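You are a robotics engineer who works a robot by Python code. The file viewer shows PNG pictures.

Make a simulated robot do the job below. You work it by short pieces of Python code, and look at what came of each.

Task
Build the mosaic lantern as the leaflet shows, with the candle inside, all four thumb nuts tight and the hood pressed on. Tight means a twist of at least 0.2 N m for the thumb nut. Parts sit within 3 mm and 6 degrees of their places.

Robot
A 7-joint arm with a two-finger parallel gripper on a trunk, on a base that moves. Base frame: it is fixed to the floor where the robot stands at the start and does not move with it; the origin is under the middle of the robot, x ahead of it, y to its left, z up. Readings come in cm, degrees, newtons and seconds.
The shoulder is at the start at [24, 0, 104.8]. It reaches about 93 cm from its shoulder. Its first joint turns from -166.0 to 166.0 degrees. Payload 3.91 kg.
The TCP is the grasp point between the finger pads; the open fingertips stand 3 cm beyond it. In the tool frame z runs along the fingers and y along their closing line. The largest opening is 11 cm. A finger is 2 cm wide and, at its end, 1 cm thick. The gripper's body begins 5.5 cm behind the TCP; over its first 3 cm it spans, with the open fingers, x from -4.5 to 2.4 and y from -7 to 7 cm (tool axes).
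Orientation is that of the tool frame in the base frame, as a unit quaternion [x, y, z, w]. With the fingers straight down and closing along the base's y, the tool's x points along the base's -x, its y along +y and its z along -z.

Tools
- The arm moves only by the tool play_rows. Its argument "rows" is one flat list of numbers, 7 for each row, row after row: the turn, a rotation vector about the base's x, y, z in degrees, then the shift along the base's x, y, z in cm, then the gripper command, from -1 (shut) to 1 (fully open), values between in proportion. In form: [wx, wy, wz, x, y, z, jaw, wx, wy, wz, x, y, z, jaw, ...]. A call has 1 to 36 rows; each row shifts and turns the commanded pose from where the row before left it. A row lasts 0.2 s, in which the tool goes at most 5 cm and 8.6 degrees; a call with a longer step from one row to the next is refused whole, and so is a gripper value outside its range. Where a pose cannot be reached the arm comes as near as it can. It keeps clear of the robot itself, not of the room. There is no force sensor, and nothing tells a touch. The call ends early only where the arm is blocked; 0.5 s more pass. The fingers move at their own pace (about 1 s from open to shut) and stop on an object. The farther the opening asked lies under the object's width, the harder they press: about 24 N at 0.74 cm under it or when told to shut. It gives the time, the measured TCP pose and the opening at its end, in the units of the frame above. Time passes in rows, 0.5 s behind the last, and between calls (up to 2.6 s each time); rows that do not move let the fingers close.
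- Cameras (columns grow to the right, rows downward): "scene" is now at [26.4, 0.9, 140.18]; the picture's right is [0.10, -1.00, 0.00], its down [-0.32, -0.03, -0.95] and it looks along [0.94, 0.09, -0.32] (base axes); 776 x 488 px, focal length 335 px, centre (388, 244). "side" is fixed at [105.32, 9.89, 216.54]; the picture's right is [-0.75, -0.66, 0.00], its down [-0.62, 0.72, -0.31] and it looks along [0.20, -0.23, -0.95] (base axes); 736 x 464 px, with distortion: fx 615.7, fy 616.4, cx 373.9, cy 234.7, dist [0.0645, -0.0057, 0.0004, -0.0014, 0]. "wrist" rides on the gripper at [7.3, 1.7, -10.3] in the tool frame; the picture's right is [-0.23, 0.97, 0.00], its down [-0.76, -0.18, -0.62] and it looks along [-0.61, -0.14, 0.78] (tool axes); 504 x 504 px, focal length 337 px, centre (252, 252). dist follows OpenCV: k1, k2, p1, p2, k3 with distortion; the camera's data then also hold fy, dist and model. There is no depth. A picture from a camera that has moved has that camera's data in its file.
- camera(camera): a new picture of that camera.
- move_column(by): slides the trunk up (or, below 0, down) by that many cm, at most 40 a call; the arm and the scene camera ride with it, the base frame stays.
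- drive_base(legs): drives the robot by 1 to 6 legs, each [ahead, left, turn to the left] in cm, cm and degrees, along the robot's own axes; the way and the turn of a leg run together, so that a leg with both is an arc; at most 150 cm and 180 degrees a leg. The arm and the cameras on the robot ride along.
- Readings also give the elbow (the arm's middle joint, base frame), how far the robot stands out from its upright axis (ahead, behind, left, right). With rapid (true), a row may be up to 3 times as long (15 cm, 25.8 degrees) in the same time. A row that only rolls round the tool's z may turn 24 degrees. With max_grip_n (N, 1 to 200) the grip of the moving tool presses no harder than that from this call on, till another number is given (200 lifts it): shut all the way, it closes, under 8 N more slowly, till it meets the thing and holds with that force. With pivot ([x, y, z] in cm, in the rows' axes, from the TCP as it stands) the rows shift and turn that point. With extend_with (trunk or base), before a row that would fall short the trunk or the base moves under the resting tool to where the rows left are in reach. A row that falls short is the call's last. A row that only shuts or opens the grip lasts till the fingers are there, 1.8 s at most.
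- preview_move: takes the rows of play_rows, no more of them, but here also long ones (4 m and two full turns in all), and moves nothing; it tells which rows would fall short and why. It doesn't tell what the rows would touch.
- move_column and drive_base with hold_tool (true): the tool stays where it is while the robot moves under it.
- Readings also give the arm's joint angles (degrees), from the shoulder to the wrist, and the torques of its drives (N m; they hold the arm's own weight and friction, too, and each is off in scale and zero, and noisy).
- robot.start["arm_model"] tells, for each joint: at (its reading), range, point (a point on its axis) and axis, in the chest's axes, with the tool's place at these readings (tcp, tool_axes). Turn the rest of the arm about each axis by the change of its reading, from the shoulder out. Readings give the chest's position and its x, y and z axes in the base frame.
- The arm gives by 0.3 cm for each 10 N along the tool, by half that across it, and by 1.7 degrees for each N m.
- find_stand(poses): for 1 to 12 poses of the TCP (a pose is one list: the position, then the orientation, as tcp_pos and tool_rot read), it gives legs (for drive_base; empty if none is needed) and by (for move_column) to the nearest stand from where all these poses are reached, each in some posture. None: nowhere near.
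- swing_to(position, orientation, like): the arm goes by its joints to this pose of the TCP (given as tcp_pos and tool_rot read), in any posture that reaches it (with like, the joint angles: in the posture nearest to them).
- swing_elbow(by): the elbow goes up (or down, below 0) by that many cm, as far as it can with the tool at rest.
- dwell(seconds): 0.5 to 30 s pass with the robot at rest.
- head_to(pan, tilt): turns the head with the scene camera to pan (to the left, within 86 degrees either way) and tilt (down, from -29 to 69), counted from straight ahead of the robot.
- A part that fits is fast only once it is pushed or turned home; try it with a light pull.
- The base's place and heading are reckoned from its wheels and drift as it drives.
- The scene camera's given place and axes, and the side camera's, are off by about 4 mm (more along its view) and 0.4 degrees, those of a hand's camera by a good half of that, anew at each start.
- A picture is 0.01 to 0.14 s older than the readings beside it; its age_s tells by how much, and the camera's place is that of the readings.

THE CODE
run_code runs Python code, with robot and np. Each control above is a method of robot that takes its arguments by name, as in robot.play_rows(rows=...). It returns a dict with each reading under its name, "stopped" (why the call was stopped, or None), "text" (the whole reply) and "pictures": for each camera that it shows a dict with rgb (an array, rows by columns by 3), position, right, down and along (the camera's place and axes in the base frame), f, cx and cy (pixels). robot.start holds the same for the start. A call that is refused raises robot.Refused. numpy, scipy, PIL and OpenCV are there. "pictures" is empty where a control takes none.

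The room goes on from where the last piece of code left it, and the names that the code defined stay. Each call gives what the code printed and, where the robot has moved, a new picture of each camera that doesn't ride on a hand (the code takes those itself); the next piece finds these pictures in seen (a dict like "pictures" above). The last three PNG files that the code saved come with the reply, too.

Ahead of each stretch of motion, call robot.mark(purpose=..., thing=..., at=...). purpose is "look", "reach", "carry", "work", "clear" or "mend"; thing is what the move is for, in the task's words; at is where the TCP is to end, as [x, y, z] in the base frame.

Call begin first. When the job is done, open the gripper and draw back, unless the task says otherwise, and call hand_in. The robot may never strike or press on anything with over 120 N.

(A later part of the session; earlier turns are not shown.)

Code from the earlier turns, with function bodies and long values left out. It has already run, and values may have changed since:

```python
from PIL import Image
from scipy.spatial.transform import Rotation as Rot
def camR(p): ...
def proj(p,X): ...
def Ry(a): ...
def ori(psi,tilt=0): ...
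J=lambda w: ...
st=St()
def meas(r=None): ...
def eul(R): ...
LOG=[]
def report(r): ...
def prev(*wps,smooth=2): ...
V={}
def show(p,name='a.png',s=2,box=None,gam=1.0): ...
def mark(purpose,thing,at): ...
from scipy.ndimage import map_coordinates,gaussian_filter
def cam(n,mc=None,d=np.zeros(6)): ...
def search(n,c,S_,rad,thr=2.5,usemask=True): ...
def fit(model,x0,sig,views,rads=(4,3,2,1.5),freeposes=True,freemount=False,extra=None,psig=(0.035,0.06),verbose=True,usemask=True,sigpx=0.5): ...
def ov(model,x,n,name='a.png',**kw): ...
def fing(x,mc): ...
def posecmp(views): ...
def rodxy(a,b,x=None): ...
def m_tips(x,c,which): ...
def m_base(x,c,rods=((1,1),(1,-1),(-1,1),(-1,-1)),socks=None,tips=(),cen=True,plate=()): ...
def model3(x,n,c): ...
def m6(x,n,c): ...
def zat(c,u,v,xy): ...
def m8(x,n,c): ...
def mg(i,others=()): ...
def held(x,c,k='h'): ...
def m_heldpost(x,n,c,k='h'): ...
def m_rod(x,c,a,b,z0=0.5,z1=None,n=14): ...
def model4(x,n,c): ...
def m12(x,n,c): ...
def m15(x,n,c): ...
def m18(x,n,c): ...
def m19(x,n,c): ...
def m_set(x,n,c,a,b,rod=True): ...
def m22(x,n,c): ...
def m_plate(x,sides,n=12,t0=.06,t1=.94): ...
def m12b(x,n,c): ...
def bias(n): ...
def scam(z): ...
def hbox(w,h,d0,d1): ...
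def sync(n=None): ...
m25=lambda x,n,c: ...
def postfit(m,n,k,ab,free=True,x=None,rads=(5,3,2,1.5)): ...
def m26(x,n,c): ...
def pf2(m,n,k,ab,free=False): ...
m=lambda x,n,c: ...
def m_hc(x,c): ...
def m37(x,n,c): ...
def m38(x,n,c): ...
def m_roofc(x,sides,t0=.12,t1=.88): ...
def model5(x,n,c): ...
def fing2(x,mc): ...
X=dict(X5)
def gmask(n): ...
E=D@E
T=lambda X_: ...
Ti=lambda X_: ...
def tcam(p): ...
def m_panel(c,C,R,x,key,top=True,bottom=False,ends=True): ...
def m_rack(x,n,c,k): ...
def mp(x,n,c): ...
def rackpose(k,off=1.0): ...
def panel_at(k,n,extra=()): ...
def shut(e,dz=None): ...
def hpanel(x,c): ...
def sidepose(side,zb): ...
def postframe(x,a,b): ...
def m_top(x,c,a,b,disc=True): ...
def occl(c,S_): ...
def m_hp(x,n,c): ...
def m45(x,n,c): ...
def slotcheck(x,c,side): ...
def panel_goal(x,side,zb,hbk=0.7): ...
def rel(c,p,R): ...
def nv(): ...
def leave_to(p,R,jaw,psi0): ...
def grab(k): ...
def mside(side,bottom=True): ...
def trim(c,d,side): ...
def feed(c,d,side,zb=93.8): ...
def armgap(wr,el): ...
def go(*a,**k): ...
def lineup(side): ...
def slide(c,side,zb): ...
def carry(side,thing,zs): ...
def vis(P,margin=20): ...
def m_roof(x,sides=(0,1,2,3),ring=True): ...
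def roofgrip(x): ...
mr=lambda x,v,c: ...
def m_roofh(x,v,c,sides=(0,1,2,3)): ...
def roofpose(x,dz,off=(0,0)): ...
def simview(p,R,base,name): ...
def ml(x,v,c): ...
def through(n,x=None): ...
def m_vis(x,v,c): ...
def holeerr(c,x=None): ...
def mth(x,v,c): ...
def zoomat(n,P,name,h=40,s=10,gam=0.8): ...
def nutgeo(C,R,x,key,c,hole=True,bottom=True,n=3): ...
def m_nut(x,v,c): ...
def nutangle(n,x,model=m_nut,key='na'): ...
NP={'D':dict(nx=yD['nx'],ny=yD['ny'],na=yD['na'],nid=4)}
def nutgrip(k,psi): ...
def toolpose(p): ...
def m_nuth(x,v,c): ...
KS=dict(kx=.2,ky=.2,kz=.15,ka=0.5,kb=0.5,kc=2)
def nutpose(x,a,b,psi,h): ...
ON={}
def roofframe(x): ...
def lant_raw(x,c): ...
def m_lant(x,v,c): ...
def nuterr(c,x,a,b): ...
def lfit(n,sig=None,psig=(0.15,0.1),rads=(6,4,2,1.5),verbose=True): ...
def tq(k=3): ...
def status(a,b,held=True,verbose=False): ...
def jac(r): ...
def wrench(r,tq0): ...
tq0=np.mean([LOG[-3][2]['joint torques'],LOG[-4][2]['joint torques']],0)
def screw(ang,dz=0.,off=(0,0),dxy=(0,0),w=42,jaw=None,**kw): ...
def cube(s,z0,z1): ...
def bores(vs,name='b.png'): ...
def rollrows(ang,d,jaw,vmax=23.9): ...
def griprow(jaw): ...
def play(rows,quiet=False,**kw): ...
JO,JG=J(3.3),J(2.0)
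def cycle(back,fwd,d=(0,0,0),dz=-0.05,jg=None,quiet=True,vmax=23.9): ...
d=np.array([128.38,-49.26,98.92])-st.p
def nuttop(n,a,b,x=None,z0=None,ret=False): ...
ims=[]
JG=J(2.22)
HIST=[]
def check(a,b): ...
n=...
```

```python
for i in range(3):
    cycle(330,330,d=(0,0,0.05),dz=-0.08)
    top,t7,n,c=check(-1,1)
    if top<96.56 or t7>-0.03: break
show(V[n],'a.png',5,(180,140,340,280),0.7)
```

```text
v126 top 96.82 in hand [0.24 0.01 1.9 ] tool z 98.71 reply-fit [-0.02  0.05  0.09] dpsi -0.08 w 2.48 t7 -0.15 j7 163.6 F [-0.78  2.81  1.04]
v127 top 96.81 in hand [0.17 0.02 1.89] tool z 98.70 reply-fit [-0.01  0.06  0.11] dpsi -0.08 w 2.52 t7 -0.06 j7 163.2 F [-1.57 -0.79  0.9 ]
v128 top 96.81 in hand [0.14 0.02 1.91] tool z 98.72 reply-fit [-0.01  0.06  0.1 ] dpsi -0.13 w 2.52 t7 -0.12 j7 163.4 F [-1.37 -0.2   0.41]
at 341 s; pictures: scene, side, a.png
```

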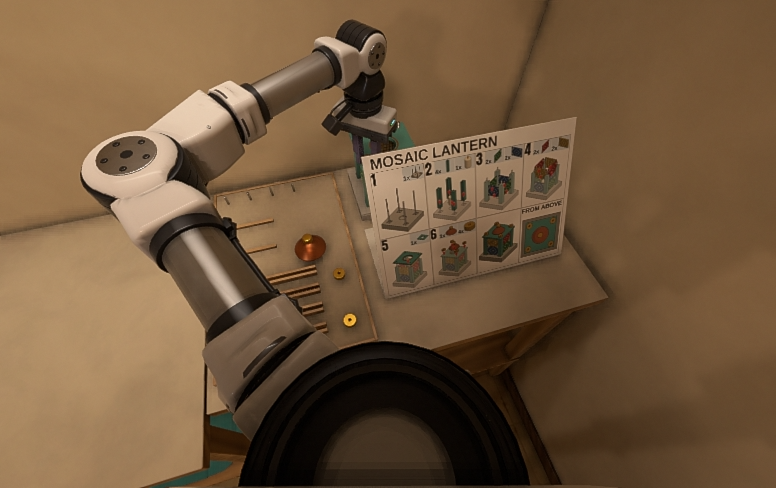

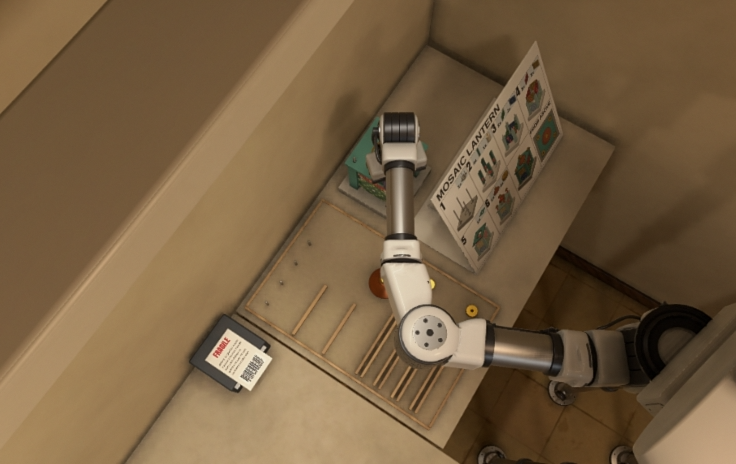

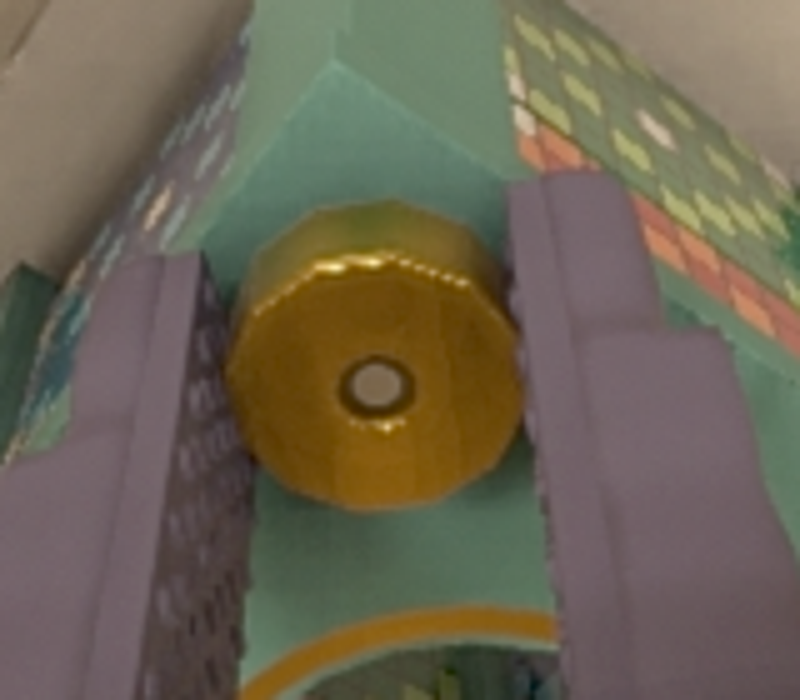

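```python
def handangle(n):
    k=fit(m_nuth,dict(X,kx=0.15,kz=1.9),dict(kx=.3,ky=.2,kz=0.2),[n],rads=(6,4,2),freeposes=False,verbose=False)
    c=cam(n);best=[]
    for a in np.arange(-15,15,1.0):
        xx=dict(k,kc=a);S_=m_nuth(xx,n,c);S_=np.concatenate([S_[:36],S_[48:]]);q,nn,ok=search(n,c,S_,2)
        e=((proj(c,S_[:,0])-q)*nn).sum(1)[ok];g=(np.arange(len(S_))>=36)[ok]*1.
        A=np.c_[nn[ok],np.ones(ok.sum()),g];r=e-A@np.linalg.lstsq(A,e,rcond=None)[0]
        best.append(np.mean(np.minimum(np.abs(r),0.6)))
    best=np.array(best);a=np.radians(np.arange(-15,15,1.0)*12);z=(best*np.exp(1j*a)).sum()
    return round(float(np.degrees(np.angle(-z))/12),1),round(abs(z)/15,3)
for i in range(113,129): print(i,handangle('v%d'%i),V['v%d'%i]['w'])
ims=[]
for v in ('v113','v119','v122','v123','v124','v125','v126','v128'):
    a=V[v]['rgb'][172:252,215:295];a=(255*(a/255.)**0.6).astype(np.uint8);ims.append(np.array(Image.fromarray(a).resize((400,400),Image.BICUBIC)))
Image.fromarray(np.vstack([np.hstack(ims[:4]),np.hstack(ims[4:])])).save('a.png')
```

```text
113 (-6.6, np.float64(0.049)) 2.34
114 (-7.0, np.float64(0.047)) 2.34
115 (-11.1, np.float64(0.014)) 2.34
116 (-6.4, np.float64(0.014)) 2.34
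117 (-2.9, np.float64(0.011)) 2.34
118 (-7.3, np.float64(0.047)) 2.34
119 (-8.2, np.float64(0.035)) 2.34
120 (12.5, np.float64(0.009)) 2.34
121 (11.7, np.float64(0.012)) 2.34
122 (-7.6, np.float64(0.021)) 2.49
123 (-4.2, np.float64(0.034)) 2.41
124 (3.4, np.float64(0.016)) 2.42
125 (2.7, np.float64(0.022)) 2.46
126 (1.6, np.float64(0.042)) 2.48
127 (-1.8, np.float64(0.035)) 2.52
128 (-1.8, np.float64(0.032)) 2.52
at 341 s; pictures: a.png
```

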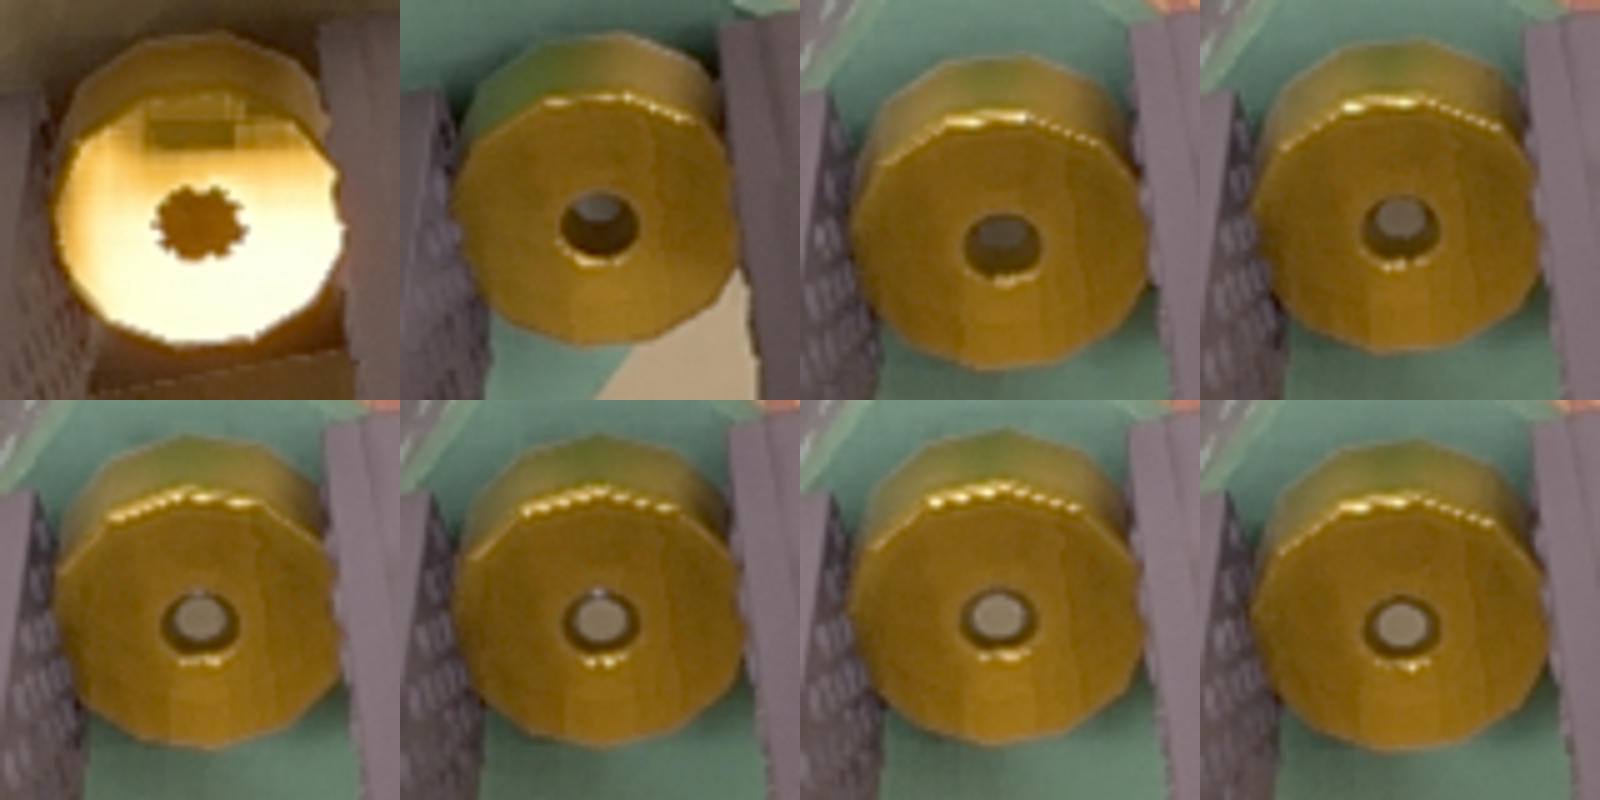

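```python
def check2(a,b):
    n=nv();y,c=lfit(n,verbose=False);t7=st.r['joint torques'][6];m=meas()
    print(n,'psi fit %.2f read %.2f cmd %.2f'%(eul(c['R'])[0],eul(m[1])[0],eul(st.R)[0]),'reply-fit',(m[0]-c['t']).round(2),'w',st.r['grip_width'],'t7',t7,'nut angle',handangle(n),'F',wrench(st.r,tq0)[0][:3])
    return t7,n,c
rows=griprow(JO)+rollrows(60,np.array([0,0,-0.05]),JO)+griprow(-1)
play(rows,quiet=True);t7,n0,c=check2(-1,1);ns=[n0]
for i in range(3):
    play(rollrows(-6,np.zeros(3),-1),quiet=True);t7,n,c=check2(-1,1);ns.append(n)
    if t7>0.15: break
def nutcrops(vs,name='a.png'):
    ims=[]
    for v in vs:
        a=V[v]['rgb'][172:252,215:295];a=(255*(a/255.)**0.6).astype(np.uint8);ims.append(np.array(Image.fromarray(a).resize((400,400),Image.BICUBIC)))
    Image.fromarray(np.hstack(ims)).save(name)
nutcrops(ns)
```

```text
v129 psi fit 20.21 read 20.09 cmd 20.00 reply-fit [-0.05 -0.03  0.15] w 2.48 t7 -0.14 nut angle (-4.0, np.float64(0.042)) F [-0.95 -2.08  1.03]
v130 psi fit 14.76 read 14.67 cmd 14.00 reply-fit [-0.04 -0.02  0.15] w 2.53 t7 0.05 nut angle (0.6, np.float64(0.042)) F [-1.21 -0.49 -2.05]
v131 psi fit 8.61 read 8.40 cmd 8.00 reply-fit [-0.04 -0.01  0.15] w 2.48 t7 -0.16 nut angle (-4.5, np.float64(0.008)) F [-2.5  -0.55 -0.95]
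v132 psi fit 2.42 read 2.17 cmd 2.00 reply-fit [-0.05  0.    0.16] w 2.43 t7 -0.12 nut angle (12.7, np.float64(0.022)) F [-1.19 -0.35  1.54]
at 345 s; pictures: scene, side, a.png
```

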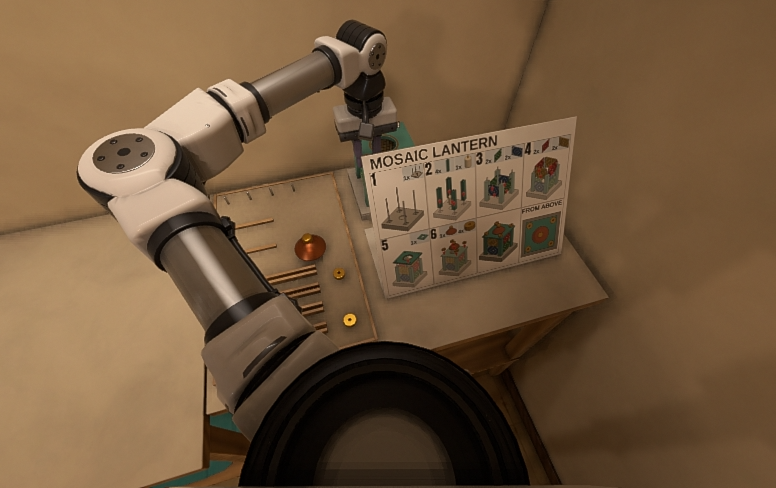

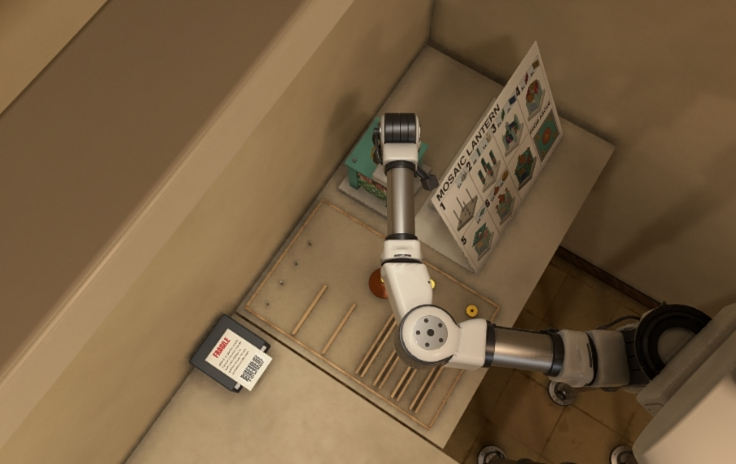

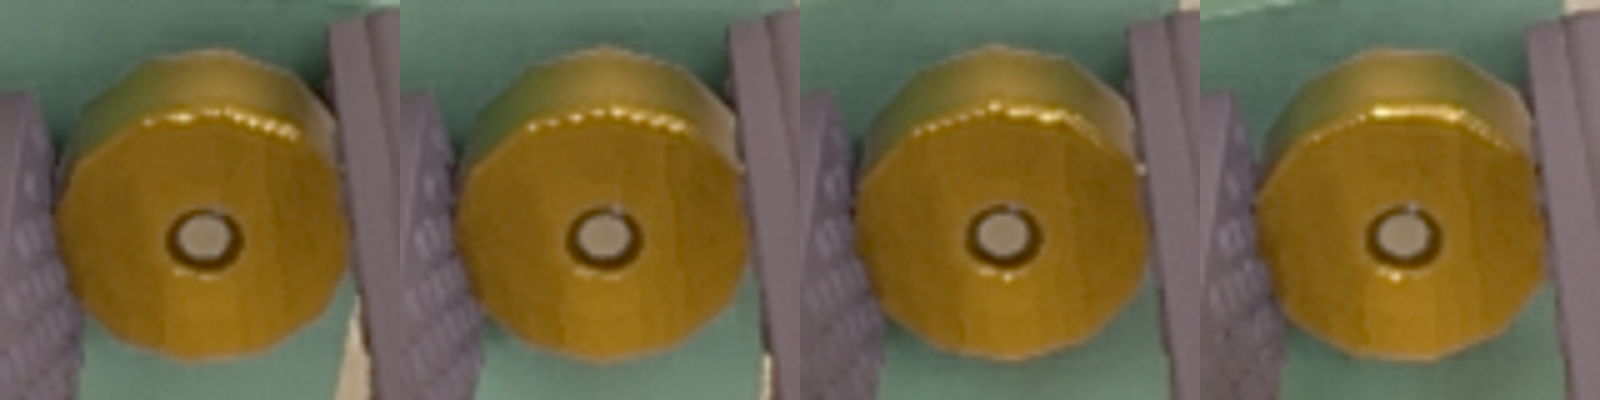

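```python
ns=[n]
for a_ in (6,3.5,3.5,3.5):
    play(rollrows(-a_,np.zeros(3),-1),quiet=True);t7,n,c=check2(-1,1);ns.append(n)
nutcrops(ns)
print([l[2]['joint torques'][6] for l in LOG[-60:]])
```

```text
v133 psi fit -3.65 read -3.80 cmd -4.00 reply-fit [-0.04  0.02  0.15] w 2.34 t7 -0.28 nut angle (-11.3, np.float64(0.006)) F [-0.93 -0.58  0.86]
v134 psi fit -6.57 read -6.78 cmd -7.50 reply-fit [-0.04  0.02  0.16] w 2.35 t7 0.11 nut angle (-7.9, np.float64(0.014)) F [-1.63  0.3   0.95]
v135 psi fit -9.86 read -9.99 cmd -11.00 reply-fit [-0.03  0.02  0.15] w 2.35 t7 0.21 nut angle (-8.7, np.float64(0.033)) F [-1.46  0.07  0.84]
v136 psi fit -13.36 read -13.54 cmd -14.50 reply-fit [-0.09 -0.01  0.11] w 2.35 t7 0.28 nut angle (-7.2, np.float64(0.026)) F [-1.22 -0.05  0.46]
[-0.19, -0.21, -0.11, -0.14, -0.13, -0.12, -0.26, -0.22, -0.17, -0.17, -0.21, -0.11, -0.2, -0.18, -0.2, -0.2, -0.22, -0.16, -0.18, -0.17, -0.21, -0.19, -0.21, -0.22, -0.16, -0.14, -0.2, -0.18, -0.14, -0.16, -0.24, -0.13, -0.19, -0.14, -0.24, -0.14, -0.23, -0.13, -0.09, -0.14, -0.18, -0.12, -0.11, -0.15, -0.14, -0.13, -0.09, -0.23, -0.14, -0.15, -0.06, -0.12, -0.14, 0.05, -0.16, -0.12, -0.28, 0.11, 0.21, 0.28]
at 347 s; pictures: scene, side, a.png
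```

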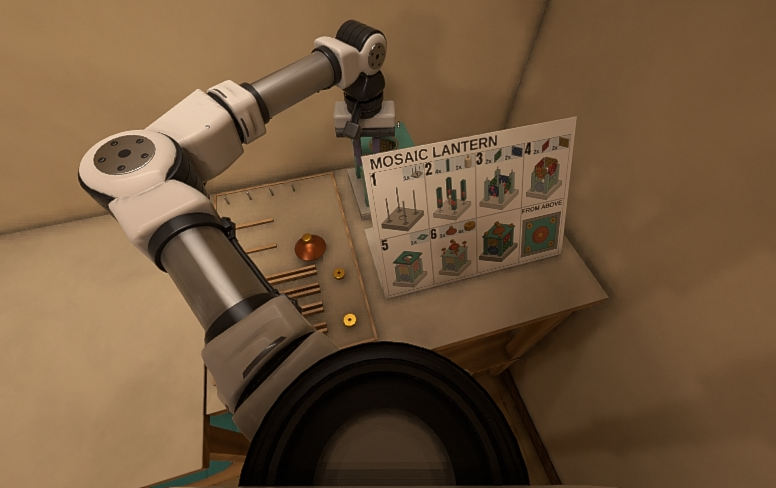

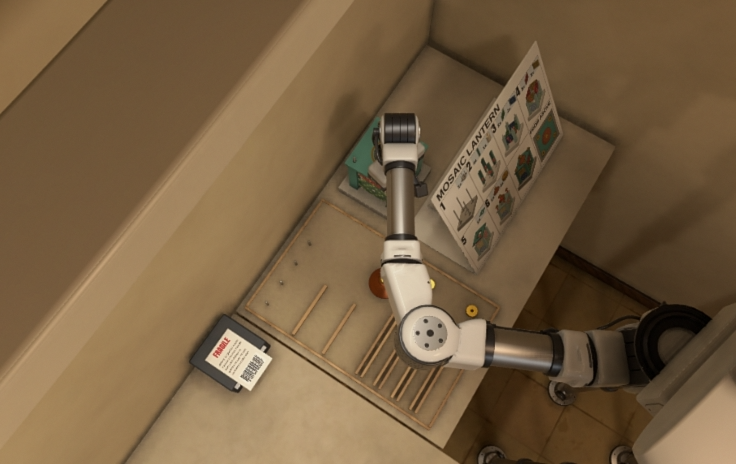

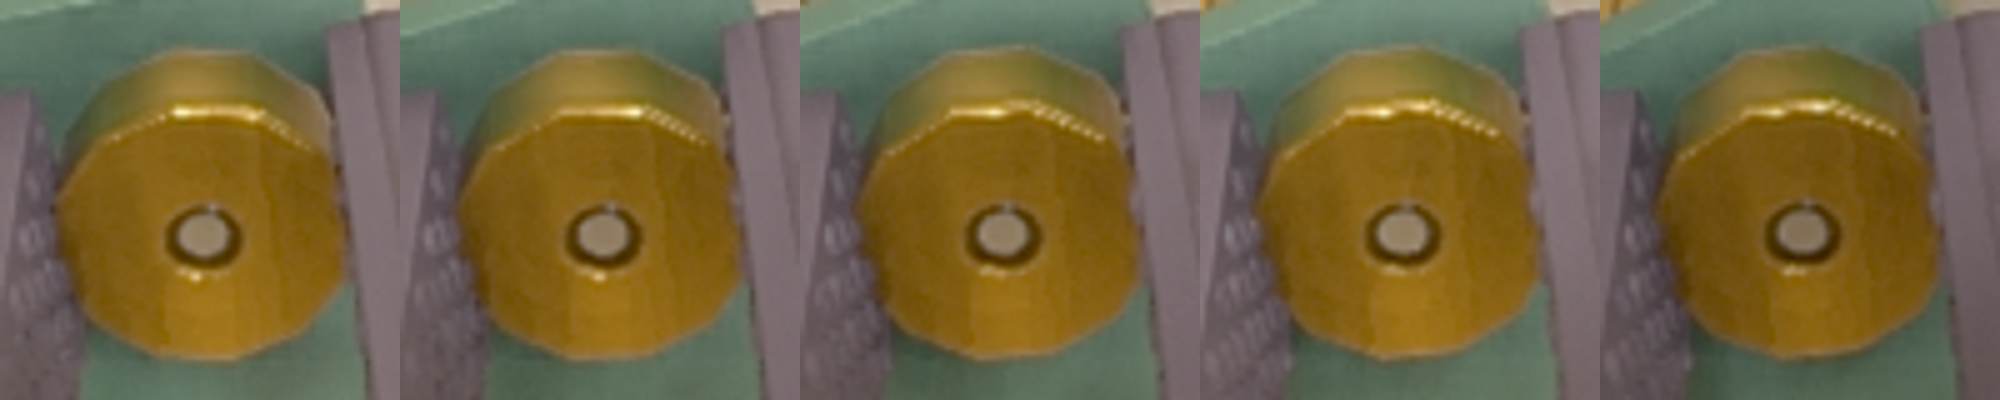

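```python
from scipy.ndimage import gaussian_filter
def wallimg(v,xw,ys,zs):
    c=fit.last[v][0] if v in fit.last else cam(v);Y,Z=np.meshgrid(ys,zs);P=np.c_[np.full(Y.size,xw),Y.ravel(),Z.ravel()]
    u=proj(c,P);dep=((P-c['position'])@camR(c).T)[:,2];g=np.log(V[v]['rgb'].astype(float).sum(2)+10)
    ok=(dep>1)&(u[:,0]>2)&(u[:,0]<502)&(u[:,1]>2)&(u[:,1]<502);ui=np.clip(u.astype(int),0,503);ok&=gmask(v)[ui[:,1],ui[:,0]]==0
    im=map_coordinates(g,[u[:,1]-.5,u[:,0]-.5],order=1,mode='nearest')
    return im.reshape(Y.shape),ok.reshape(Y.shape)
ys=np.arange(-66,-20,0.1);zs=np.arange(104,81,-0.1)
out=[]
for v in ('v94','v97','v108','v111','v86','v90'):
    im,ok=wallimg(v,145.4,ys,zs);h=(im-gaussian_filter(im,12));out.append(np.where(ok,np.clip(128+h*3000,0,255),0).astype(np.uint8))
Image.fromarray(np.vstack([np.hstack(out[0:2]),np.hstack(out[2:4]),np.hstack(out[4:6])])).resize((1380,1035)).save('a.png')
show(V['sd242'],'b.png',10,(390,0,480,90),0.6)
```

```text
at 347 s; pictures: a.png, b.png
```

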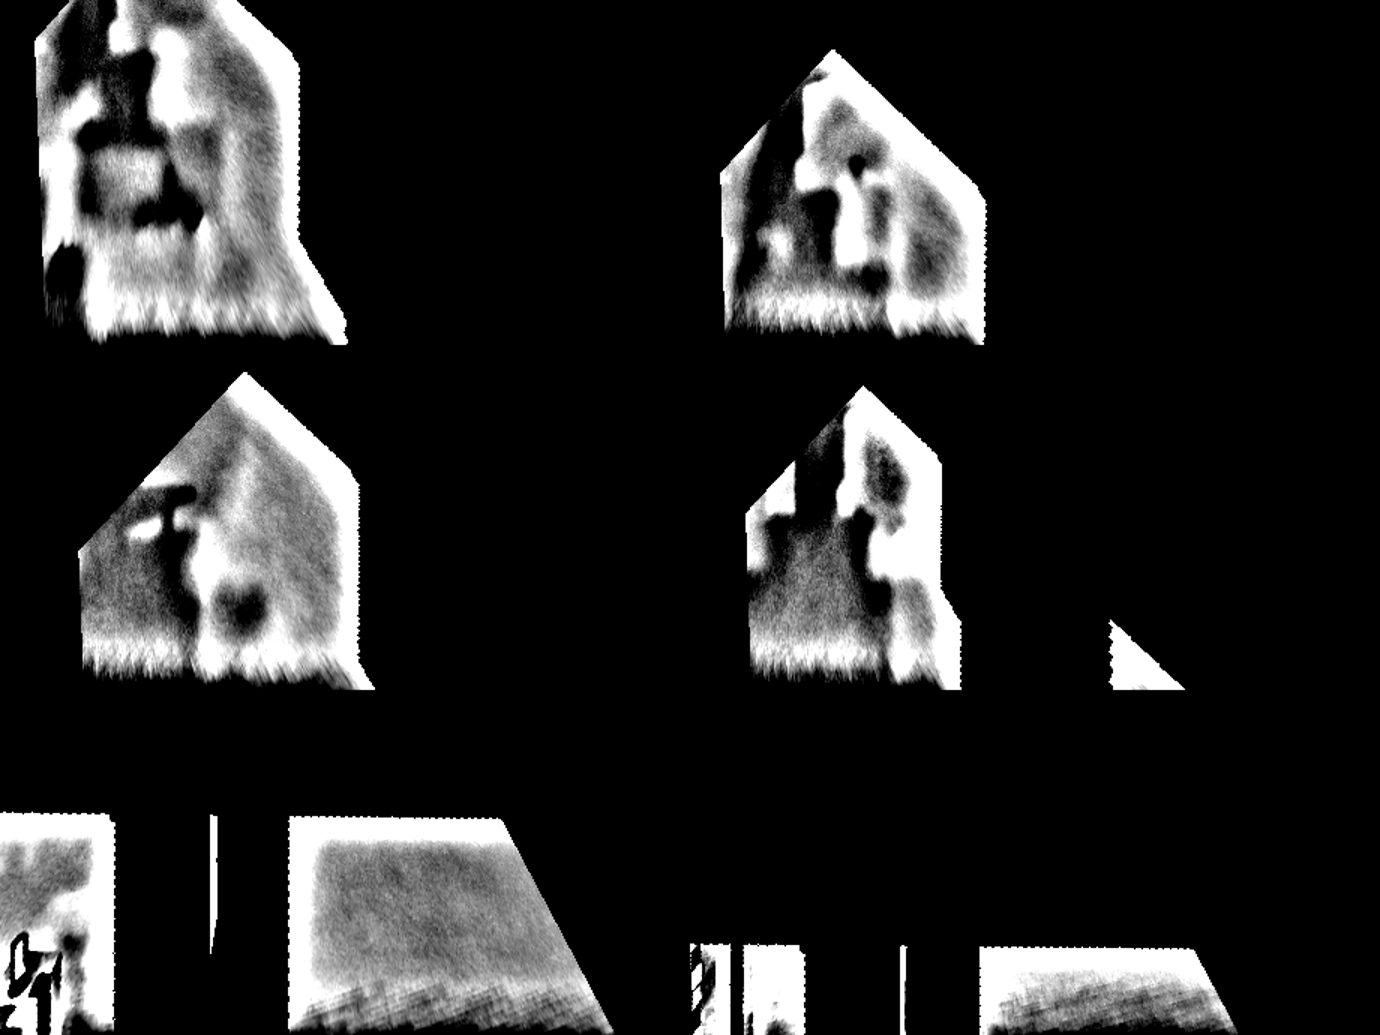

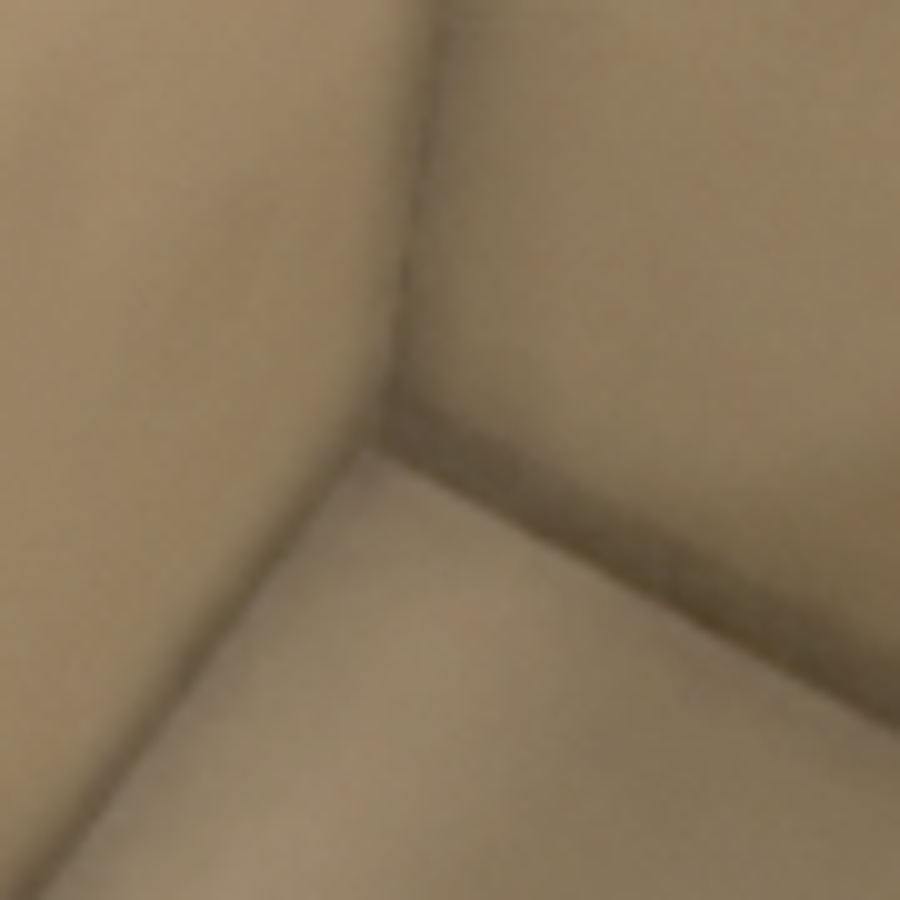

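```python
ON[(-1,1)]=96.81
X.update(nz=81.86,nr=1.243,nt=0.95,nh=0.322)
x0=dict(X,nx=111.33,ny=-38.15,na=0,nid=1)
yA=fit(m_nut,x0,dict(nx=.3,ny=.3),['v52','v53','v118'],rads=(5,3,2),psig=(0.07,0.08))
def worldangle(n,x):
    c=fit.last[n][0] if n in fit.last else cam(n);best=[];A_=np.arange(-15,15,1.0)
    for a in A_:
        xx=dict(x,na=a);S_=m_nut(xx,n,c);S_=np.concatenate([S_[:36],S_[48:]]);q,nn,ok=search(n,c,S_,2)
        e=((proj(c,S_[:,0])-q)*nn).sum(1)[ok];g=(np.arange(len(S_))>=36)[ok]*1.
        A=np.c_[nn[ok],np.ones(ok.sum()),g];r=e-A@np.linalg.lstsq(A,e,rcond=None)[0]
        best.append(np.mean(np.minimum(np.abs(r),0.6)))
    z=(np.array(best)*np.exp(1j*np.radians(A_*12))).sum()
    return round(float(np.degrees(np.angle(-z))/12),1),round(abs(z)/15,3)
print([worldangle(v,yA) for v in('v52','v53','v118')])
NP['A']=dict(nx=yA['nx'],ny=yA['ny'],na=worldangle('v53',yA)[0],nid=1)
def nutgrip(k,psi):
    q=NP[k];ps=q['na']+10+30*round((psi-q['na']-10)/30);R=ori(ps);return np.array([q['nx'],q['ny'],83.76])-R@[0.11,0,0],R
pg,Rg=nutgrip('A',12);print(pg,eul(Rg))
wps=[dict(p=[st.p[0],st.p[1],101.3],v=10),dict(p=[122,-40,102],v=18),dict(p=[113,-37.5,94],R=Rg,jaw=J(3.8),v=18),dict(p=pg+[0,0,4.5],v=16),dict(p=pg+[0,0,3.2],v=4)]
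j0=st.jaw;st.jaw=JO;prev(*wps);st.jaw=j0
```

```text
nx=111.333(0.047)  ny=-38.067(0.043)
   v52 n 48 / 60 med|e| 0.38 [ 0.018 -0.007 -0.011 -0.004 -0.006  0.001]
   v53 n 48 / 60 med|e| 0.46 [ 0.021 -0.006 -0.022 -0.001 -0.005  0.004]
   v118 n 63 / 63 med|e| 0.21 [-0.04   0.008  0.04   0.013  0.032  0.007]
[(13.7, np.float64(0.021)), (-14.3, np.float64(0.023)), (12.6, np.float64(0.011))]
[111.432 -38.019  83.76 ] [25.7 -0.   0. ]
14 every row is in reach
at 347 s; pictures: scene, side
```

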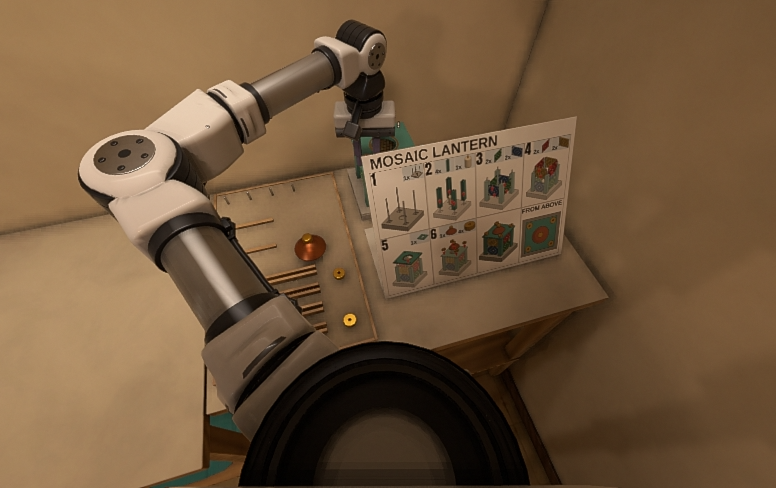

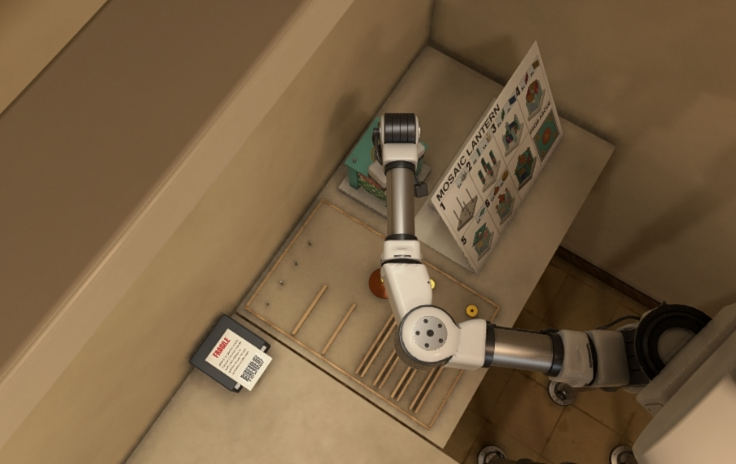

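```python
NP['A']['na']=14.0
mark('clear','thumb nut',[st.p[0],st.p[1],101.3])
play(griprow(JO),quiet=True)
pg,Rg=nutgrip('A',20);mark('reach','thumb nut',pg)
wps=[dict(p=[st.p[0],st.p[1],101.5],v=10),dict(p=[122,-37,102],v=18),dict(p=[113,-36,94],R=Rg,jaw=J(3.8),v=18),dict(p=pg+[0,0,4.5],v=16),dict(p=pg+[0,0,3.2],v=4)]
go(*wps)
def hoverfit(k):
    n=nv();x=dict(X,**NP[k])
    y=fit(m_nut,x,dict(nx=.3,ny=.3),[n],rads=(6,4,2,1.5),psig=(0.08,0.08));a=worldangle(n,y);y['na']=a[0];print('angle',a)
    y=fit(m_nut,y,dict(nx=.3,ny=.3,na=2),[n],rads=(2,1.5),psig=(0.08,0.08));posecmp([n])
    u=proj(cam(n),[y['nx'],y['ny'],y['nz']])[0].astype(int);ov(m_nut,y,n,'b.png',s=7,box=(u[0]-50,u[1]-50,u[0]+50,u[1]+50));show(V[n],'a.png',2,(0,0,504,340),0.7)
    NP[k].update(nx=y['nx'],ny=y['ny'],na=y['na']);return n,fit.last[n][0]
n,c=hoverfit('A')
```

```text
t 351.6 tcp [111.43 -38.1   86.98] eul [24.24 -0.09 -0.33] err [-0.01 -0.08  0.02] [-0.34 -0.05  0.24] w 3.76 stop None
    q [-79.4, 87.3, 104.3, 126.9, 100.7, 80.0, 91.9] tq [-0.56, 12.05, -7.63, 2.25, -0.1, 0.02, -0.19] elb [ 92.7  -7.7 114.1] chest z 116.73
nx=111.285(0.080)  ny=-38.099(0.078)
   v137 n 59 / 60 med|e| 0.13 [ 0.003  0.002 -0.055 -0.003  0.014 -0.002]
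angle (-14.6, np.float64(0.061))
nx=111.280(0.080)  ny=-38.101(0.078)  na=-14.470(1.220)
   v137 n 59 / 60 med|e| 0.15 [ 0.     0.    -0.058 -0.003  0.014 -0.   ]
v137 fit [111.44 -38.03  86.84] reply-fit [-0.01 -0.07  0.14] [-0.06 -0.03  0.01] pic-fit [ 0.01  0.07 -0.03] [ 0.06  0.   -0.01] cmd-fit [-0.01  0.01  0.12] [ 0.28  0.02 -0.23]
at 352 s; pictures: scene, side, b.png, a.png
```

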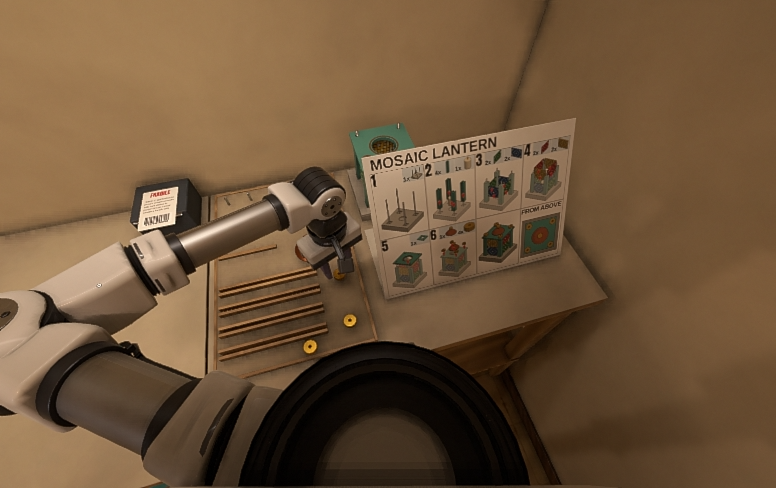

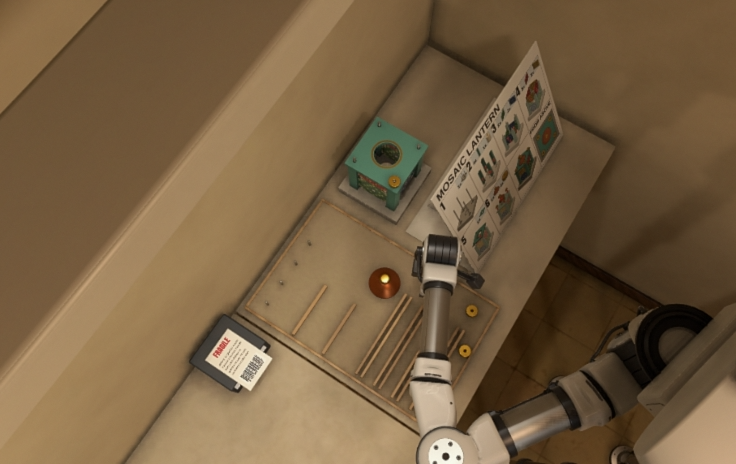

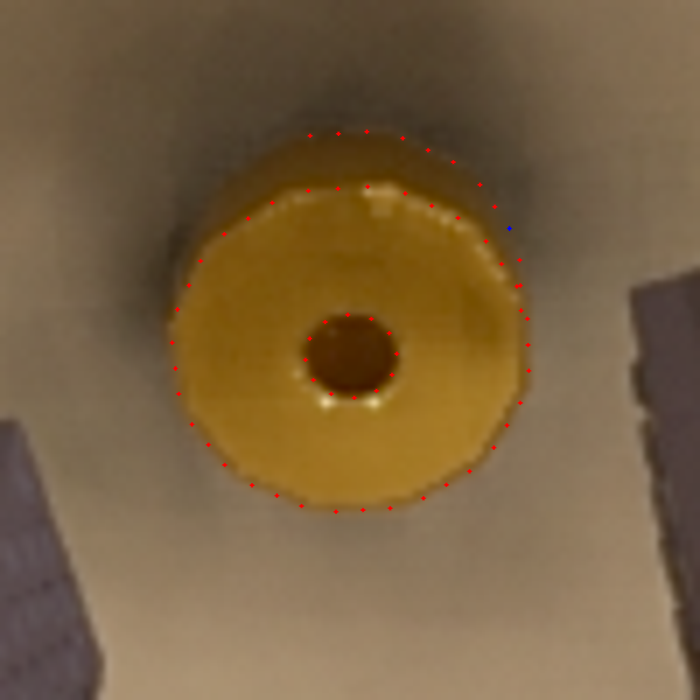

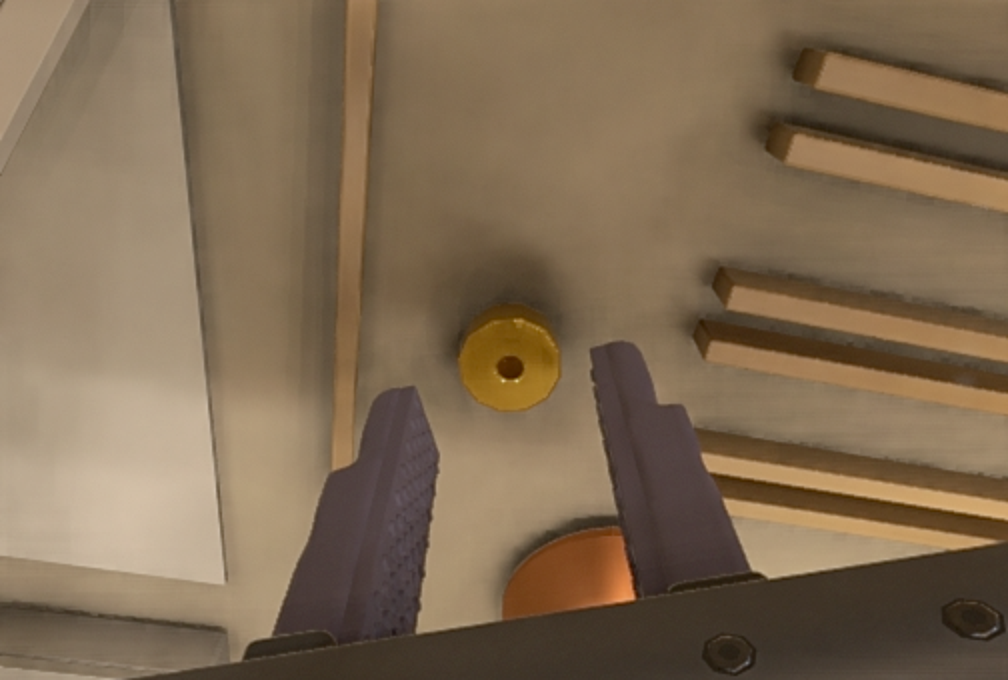

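```python
def picknut(k,c):
    pg,Rg=nutgrip(k,eul(st.R)[0]);d=pg-c['t']
    go(dict(p=st.p+d,R=Rg,jaw=J(3.2),v=5),quiet=True)
    go(dict(jaw=J(2.55),hold=0.3),dict(jaw=-1,hold=0.2),dict(hold=0.3),smooth=1)
    n=nv();k_=inhand(n);return n,k_
def inhand(n,kz=1.9):
    k=fit(m_nuth,dict(X,kx=0.11,ky=0,kz=kz,kc=-9),dict(kx=.3,ky=.2,kz=0.04,kc=3),[n],rads=(6,4,2,1.5),freeposes=False)
    return {q:k[q] for q in('kx','ky','kz','kc')}
def nutpose(x,a,b,psi,h,lean=0):
    R=Ry(-lean)@ori(psi);C=np.r_[rodxy(a,b,x),x['bz']+x['rt']+h]
    return C-R@[x['kx'],x['ky'],x['kz']+1.4],R
def nuterr(c,x,a,b): return c['t']+c['R']@[x['kx'],x['ky'],x['kz']+1.4]-np.r_[rodxy(a,b,x),x['bz']+x['rt']]
n,k=picknut('A',c);X.update(k);show(V[n],'b.png',5,(180,140,340,280),0.7)
assert 2.2<st.r['grip_width']<2.6 and abs(k['kx']-0.11)<0.2
p,R=nutpose(X,1,-1,122,0.45,0.8);print(p)
mark('carry','thumb nut',p-[0,0,1.4])
wps=[dict(p=st.p+[0,0,2.5],v=8),dict(p=[112.5,-36.5,93],v=18),dict(p=[120,-37,102.5],R=ori(52),v=18),dict(p=[131.5,-50,103.2],R=ori(100),v=18),dict(p=p+[-1.2,0.8,1.3],R=R,v=14),dict(p=p+[0,0,0.6],v=3),dict(p=p,v=2)]
prev(*wps);go(*wps)
n=nv();y,c=lfit(n,dict(bx=.1,by=.1,byaw=.3,ox=.03,oy=.03,oa=.15),psig=(0.08,0.08));posecmp([n]);e=nuterr(c,y,1,-1);print('nut err',e);ov(m_lant,y,n,'a.png',s=2.5)
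```

```text
t 354.9 tcp [111.47 -38.16  83.76] eul [25.65  0.01 -0.36] err [ 0.1  -0.12 -0.12] [-0.32 -0.17  0.12] w 2.35 stop None
    q [-79.0, 85.1, 107.7, 125.7, 104.5, 78.5, 90.3] tq [-0.49, 12.87, -8.46, 2.9, -0.23, 0.09, -0.13] elb [ 93.   -7.7 112.3] chest z 116.39
kx=0.063(0.019)  ky=0.006(0.007)  kz=1.905(0.030)  kc=-8.271(1.521)
   v138 n 48 / 60 med|e| 0.16 
[138.467 -58.949 100.483]
22 every row is in reach
t 359.8 tcp [138.51 -59.03 100.36] eul [122.13  -0.48  -0.6 ] err [ 0.05 -0.08 -0.12] [-0.09  0.04  0.13] w 2.35 stop None
    q [-24.2, 96.6, 95.6, 53.6, 81.9, 88.9, 13.7] tq [-0.79, 21.11, -7.31, -0.13, -0.15, -0.01, -0.2] elb [109.8 -36.4 120.7] chest z 117.15
bx=133.421(0.064)  by=-54.161(0.063)  byaw=1.252(0.113)  ox=-0.091(0.015)  oy=0.060(0.013)  oa=-0.097(0.100)
   v139 n 81 / 146 med|e| 0.12 [ 0.007  0.026  0.049  0.006  0.035 -0.   ]
v139 fit [138.37 -58.93 100.38] reply-fit [ 0.15 -0.1  -0.02] [-0.05 -0.04  0.03] pic-fit [-0.16  0.05 -0.08] [ 0.04 -0.03 -0.03] cmd-fit [ 0.1  -0.02  0.1 ] [ 0.04 -0.07 -0.11]
nut err [-0.09   0.063  0.347]
at 360 s; pictures: scene, side, b.png, a.png
```

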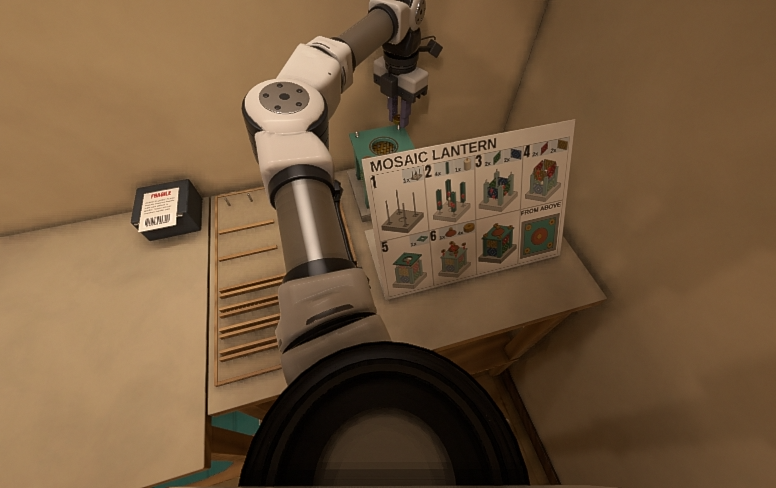

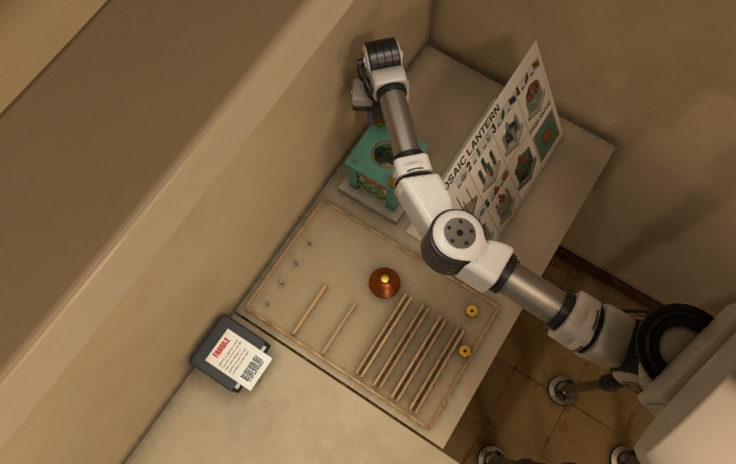

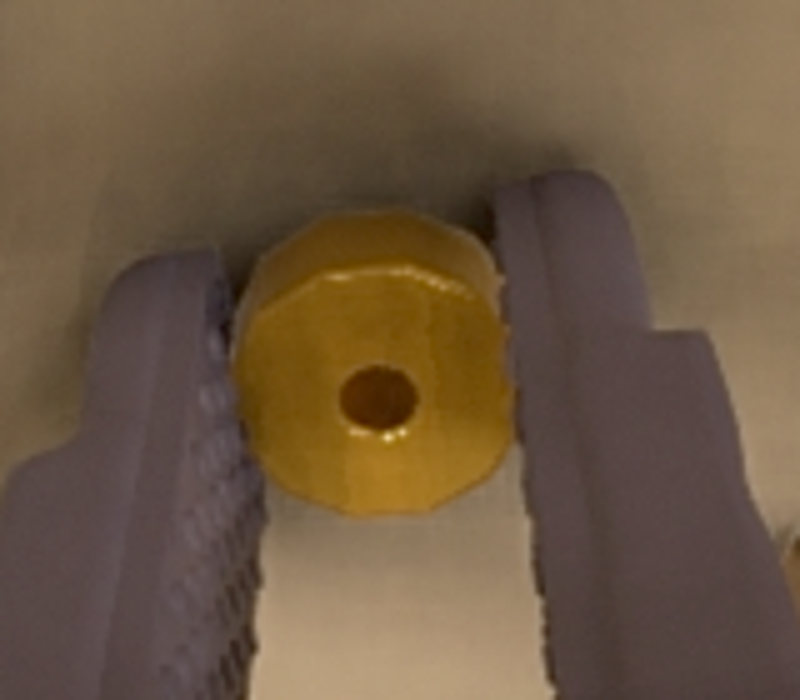

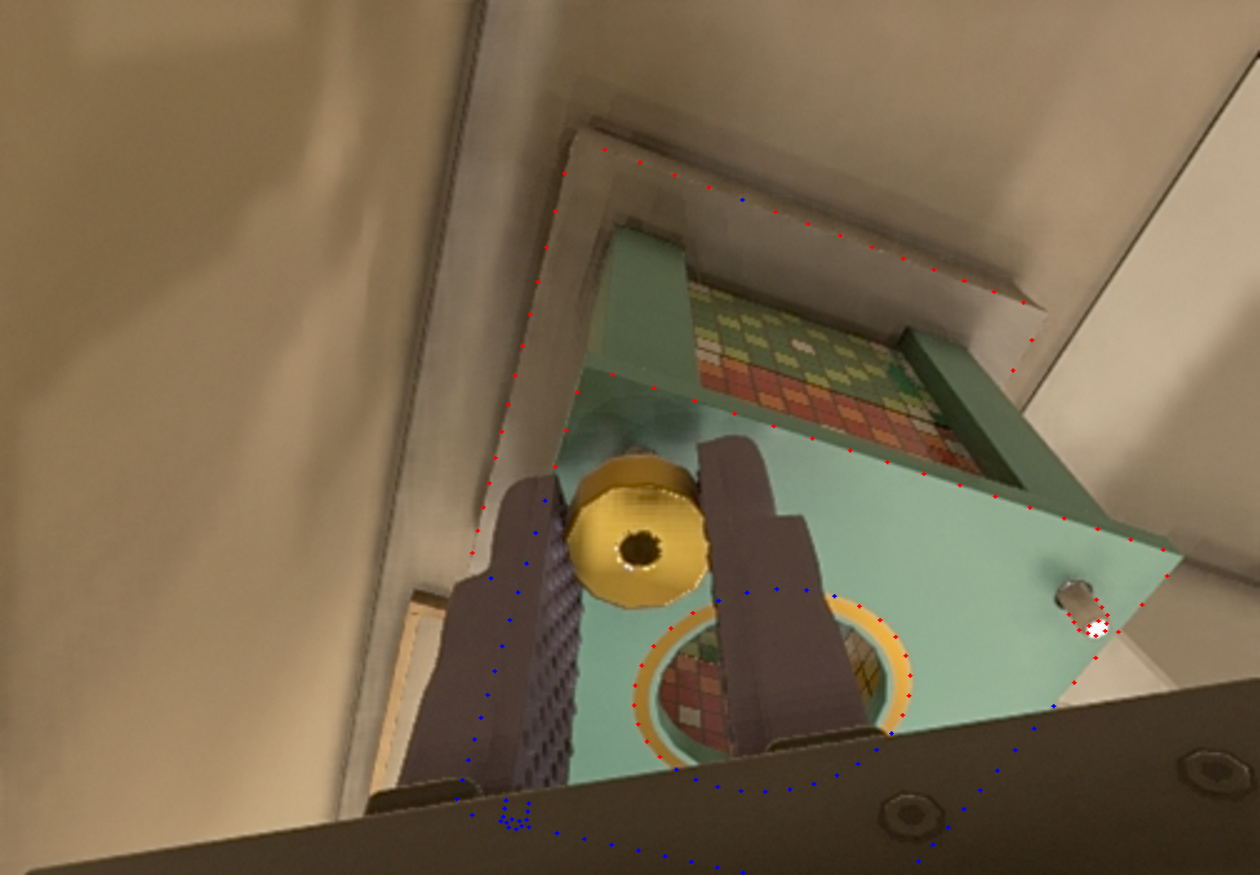

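```python
X.update({k_:y[k_] for k_ in('bx','by','byaw','ox','oy','oa')})
def onrod(a,b,e):
    global tq0
    tq0=np.array(st.r['joint torques']);tq0[6]=-0.17
    p1=st.p-[e[0],e[1],0]
    go(dict(p=p1-[0,0,0.05],v=1,hold=0.2),dict(p=p1-[0,0,e[2]+0.4],v=1.5),quiet=True)
    n=nv();y,c=lfit(n,verbose=False);e=nuterr(c,y,a,b);F=wrench(st.r,tq0)[0];print(n,'nut-tip',e.round(2),'F',F)
    if e[2]>-0.25 or F[2]<-6: return False,n,c
    go(dict(p=st.p+[-F[0]*0.012,-F[1]*0.012,-(0.97+e[2]+0.12)],v=1.2),quiet=True)
    n=nv();y,c=lfit(n,verbose=False);e=nuterr(c,y,a,b);F=wrench(st.r,tq0)[0];print(n,'nut-tip',e.round(2),'F',F,'cmd-fit',(st.p-c['t']).round(2))
    return True,n,c
ok,n,c=onrod(1,-1,e);print(ok,nuttop(n,1,-1));show(V[n],'a.png',5,(180,140,340,280),0.7)
```

```text
v140 nut-tip [0.03 0.15 0.02] F [ 0.29 -0.51 -1.86  0.15 -0.01 -0.02]
False (np.float64(98.36228258535024), np.float64(98.28644609159548), np.float64(0.06773097182811555), array([0.198, 0.031, 1.695]))
at 361 s; pictures: scene, side, a.png
```

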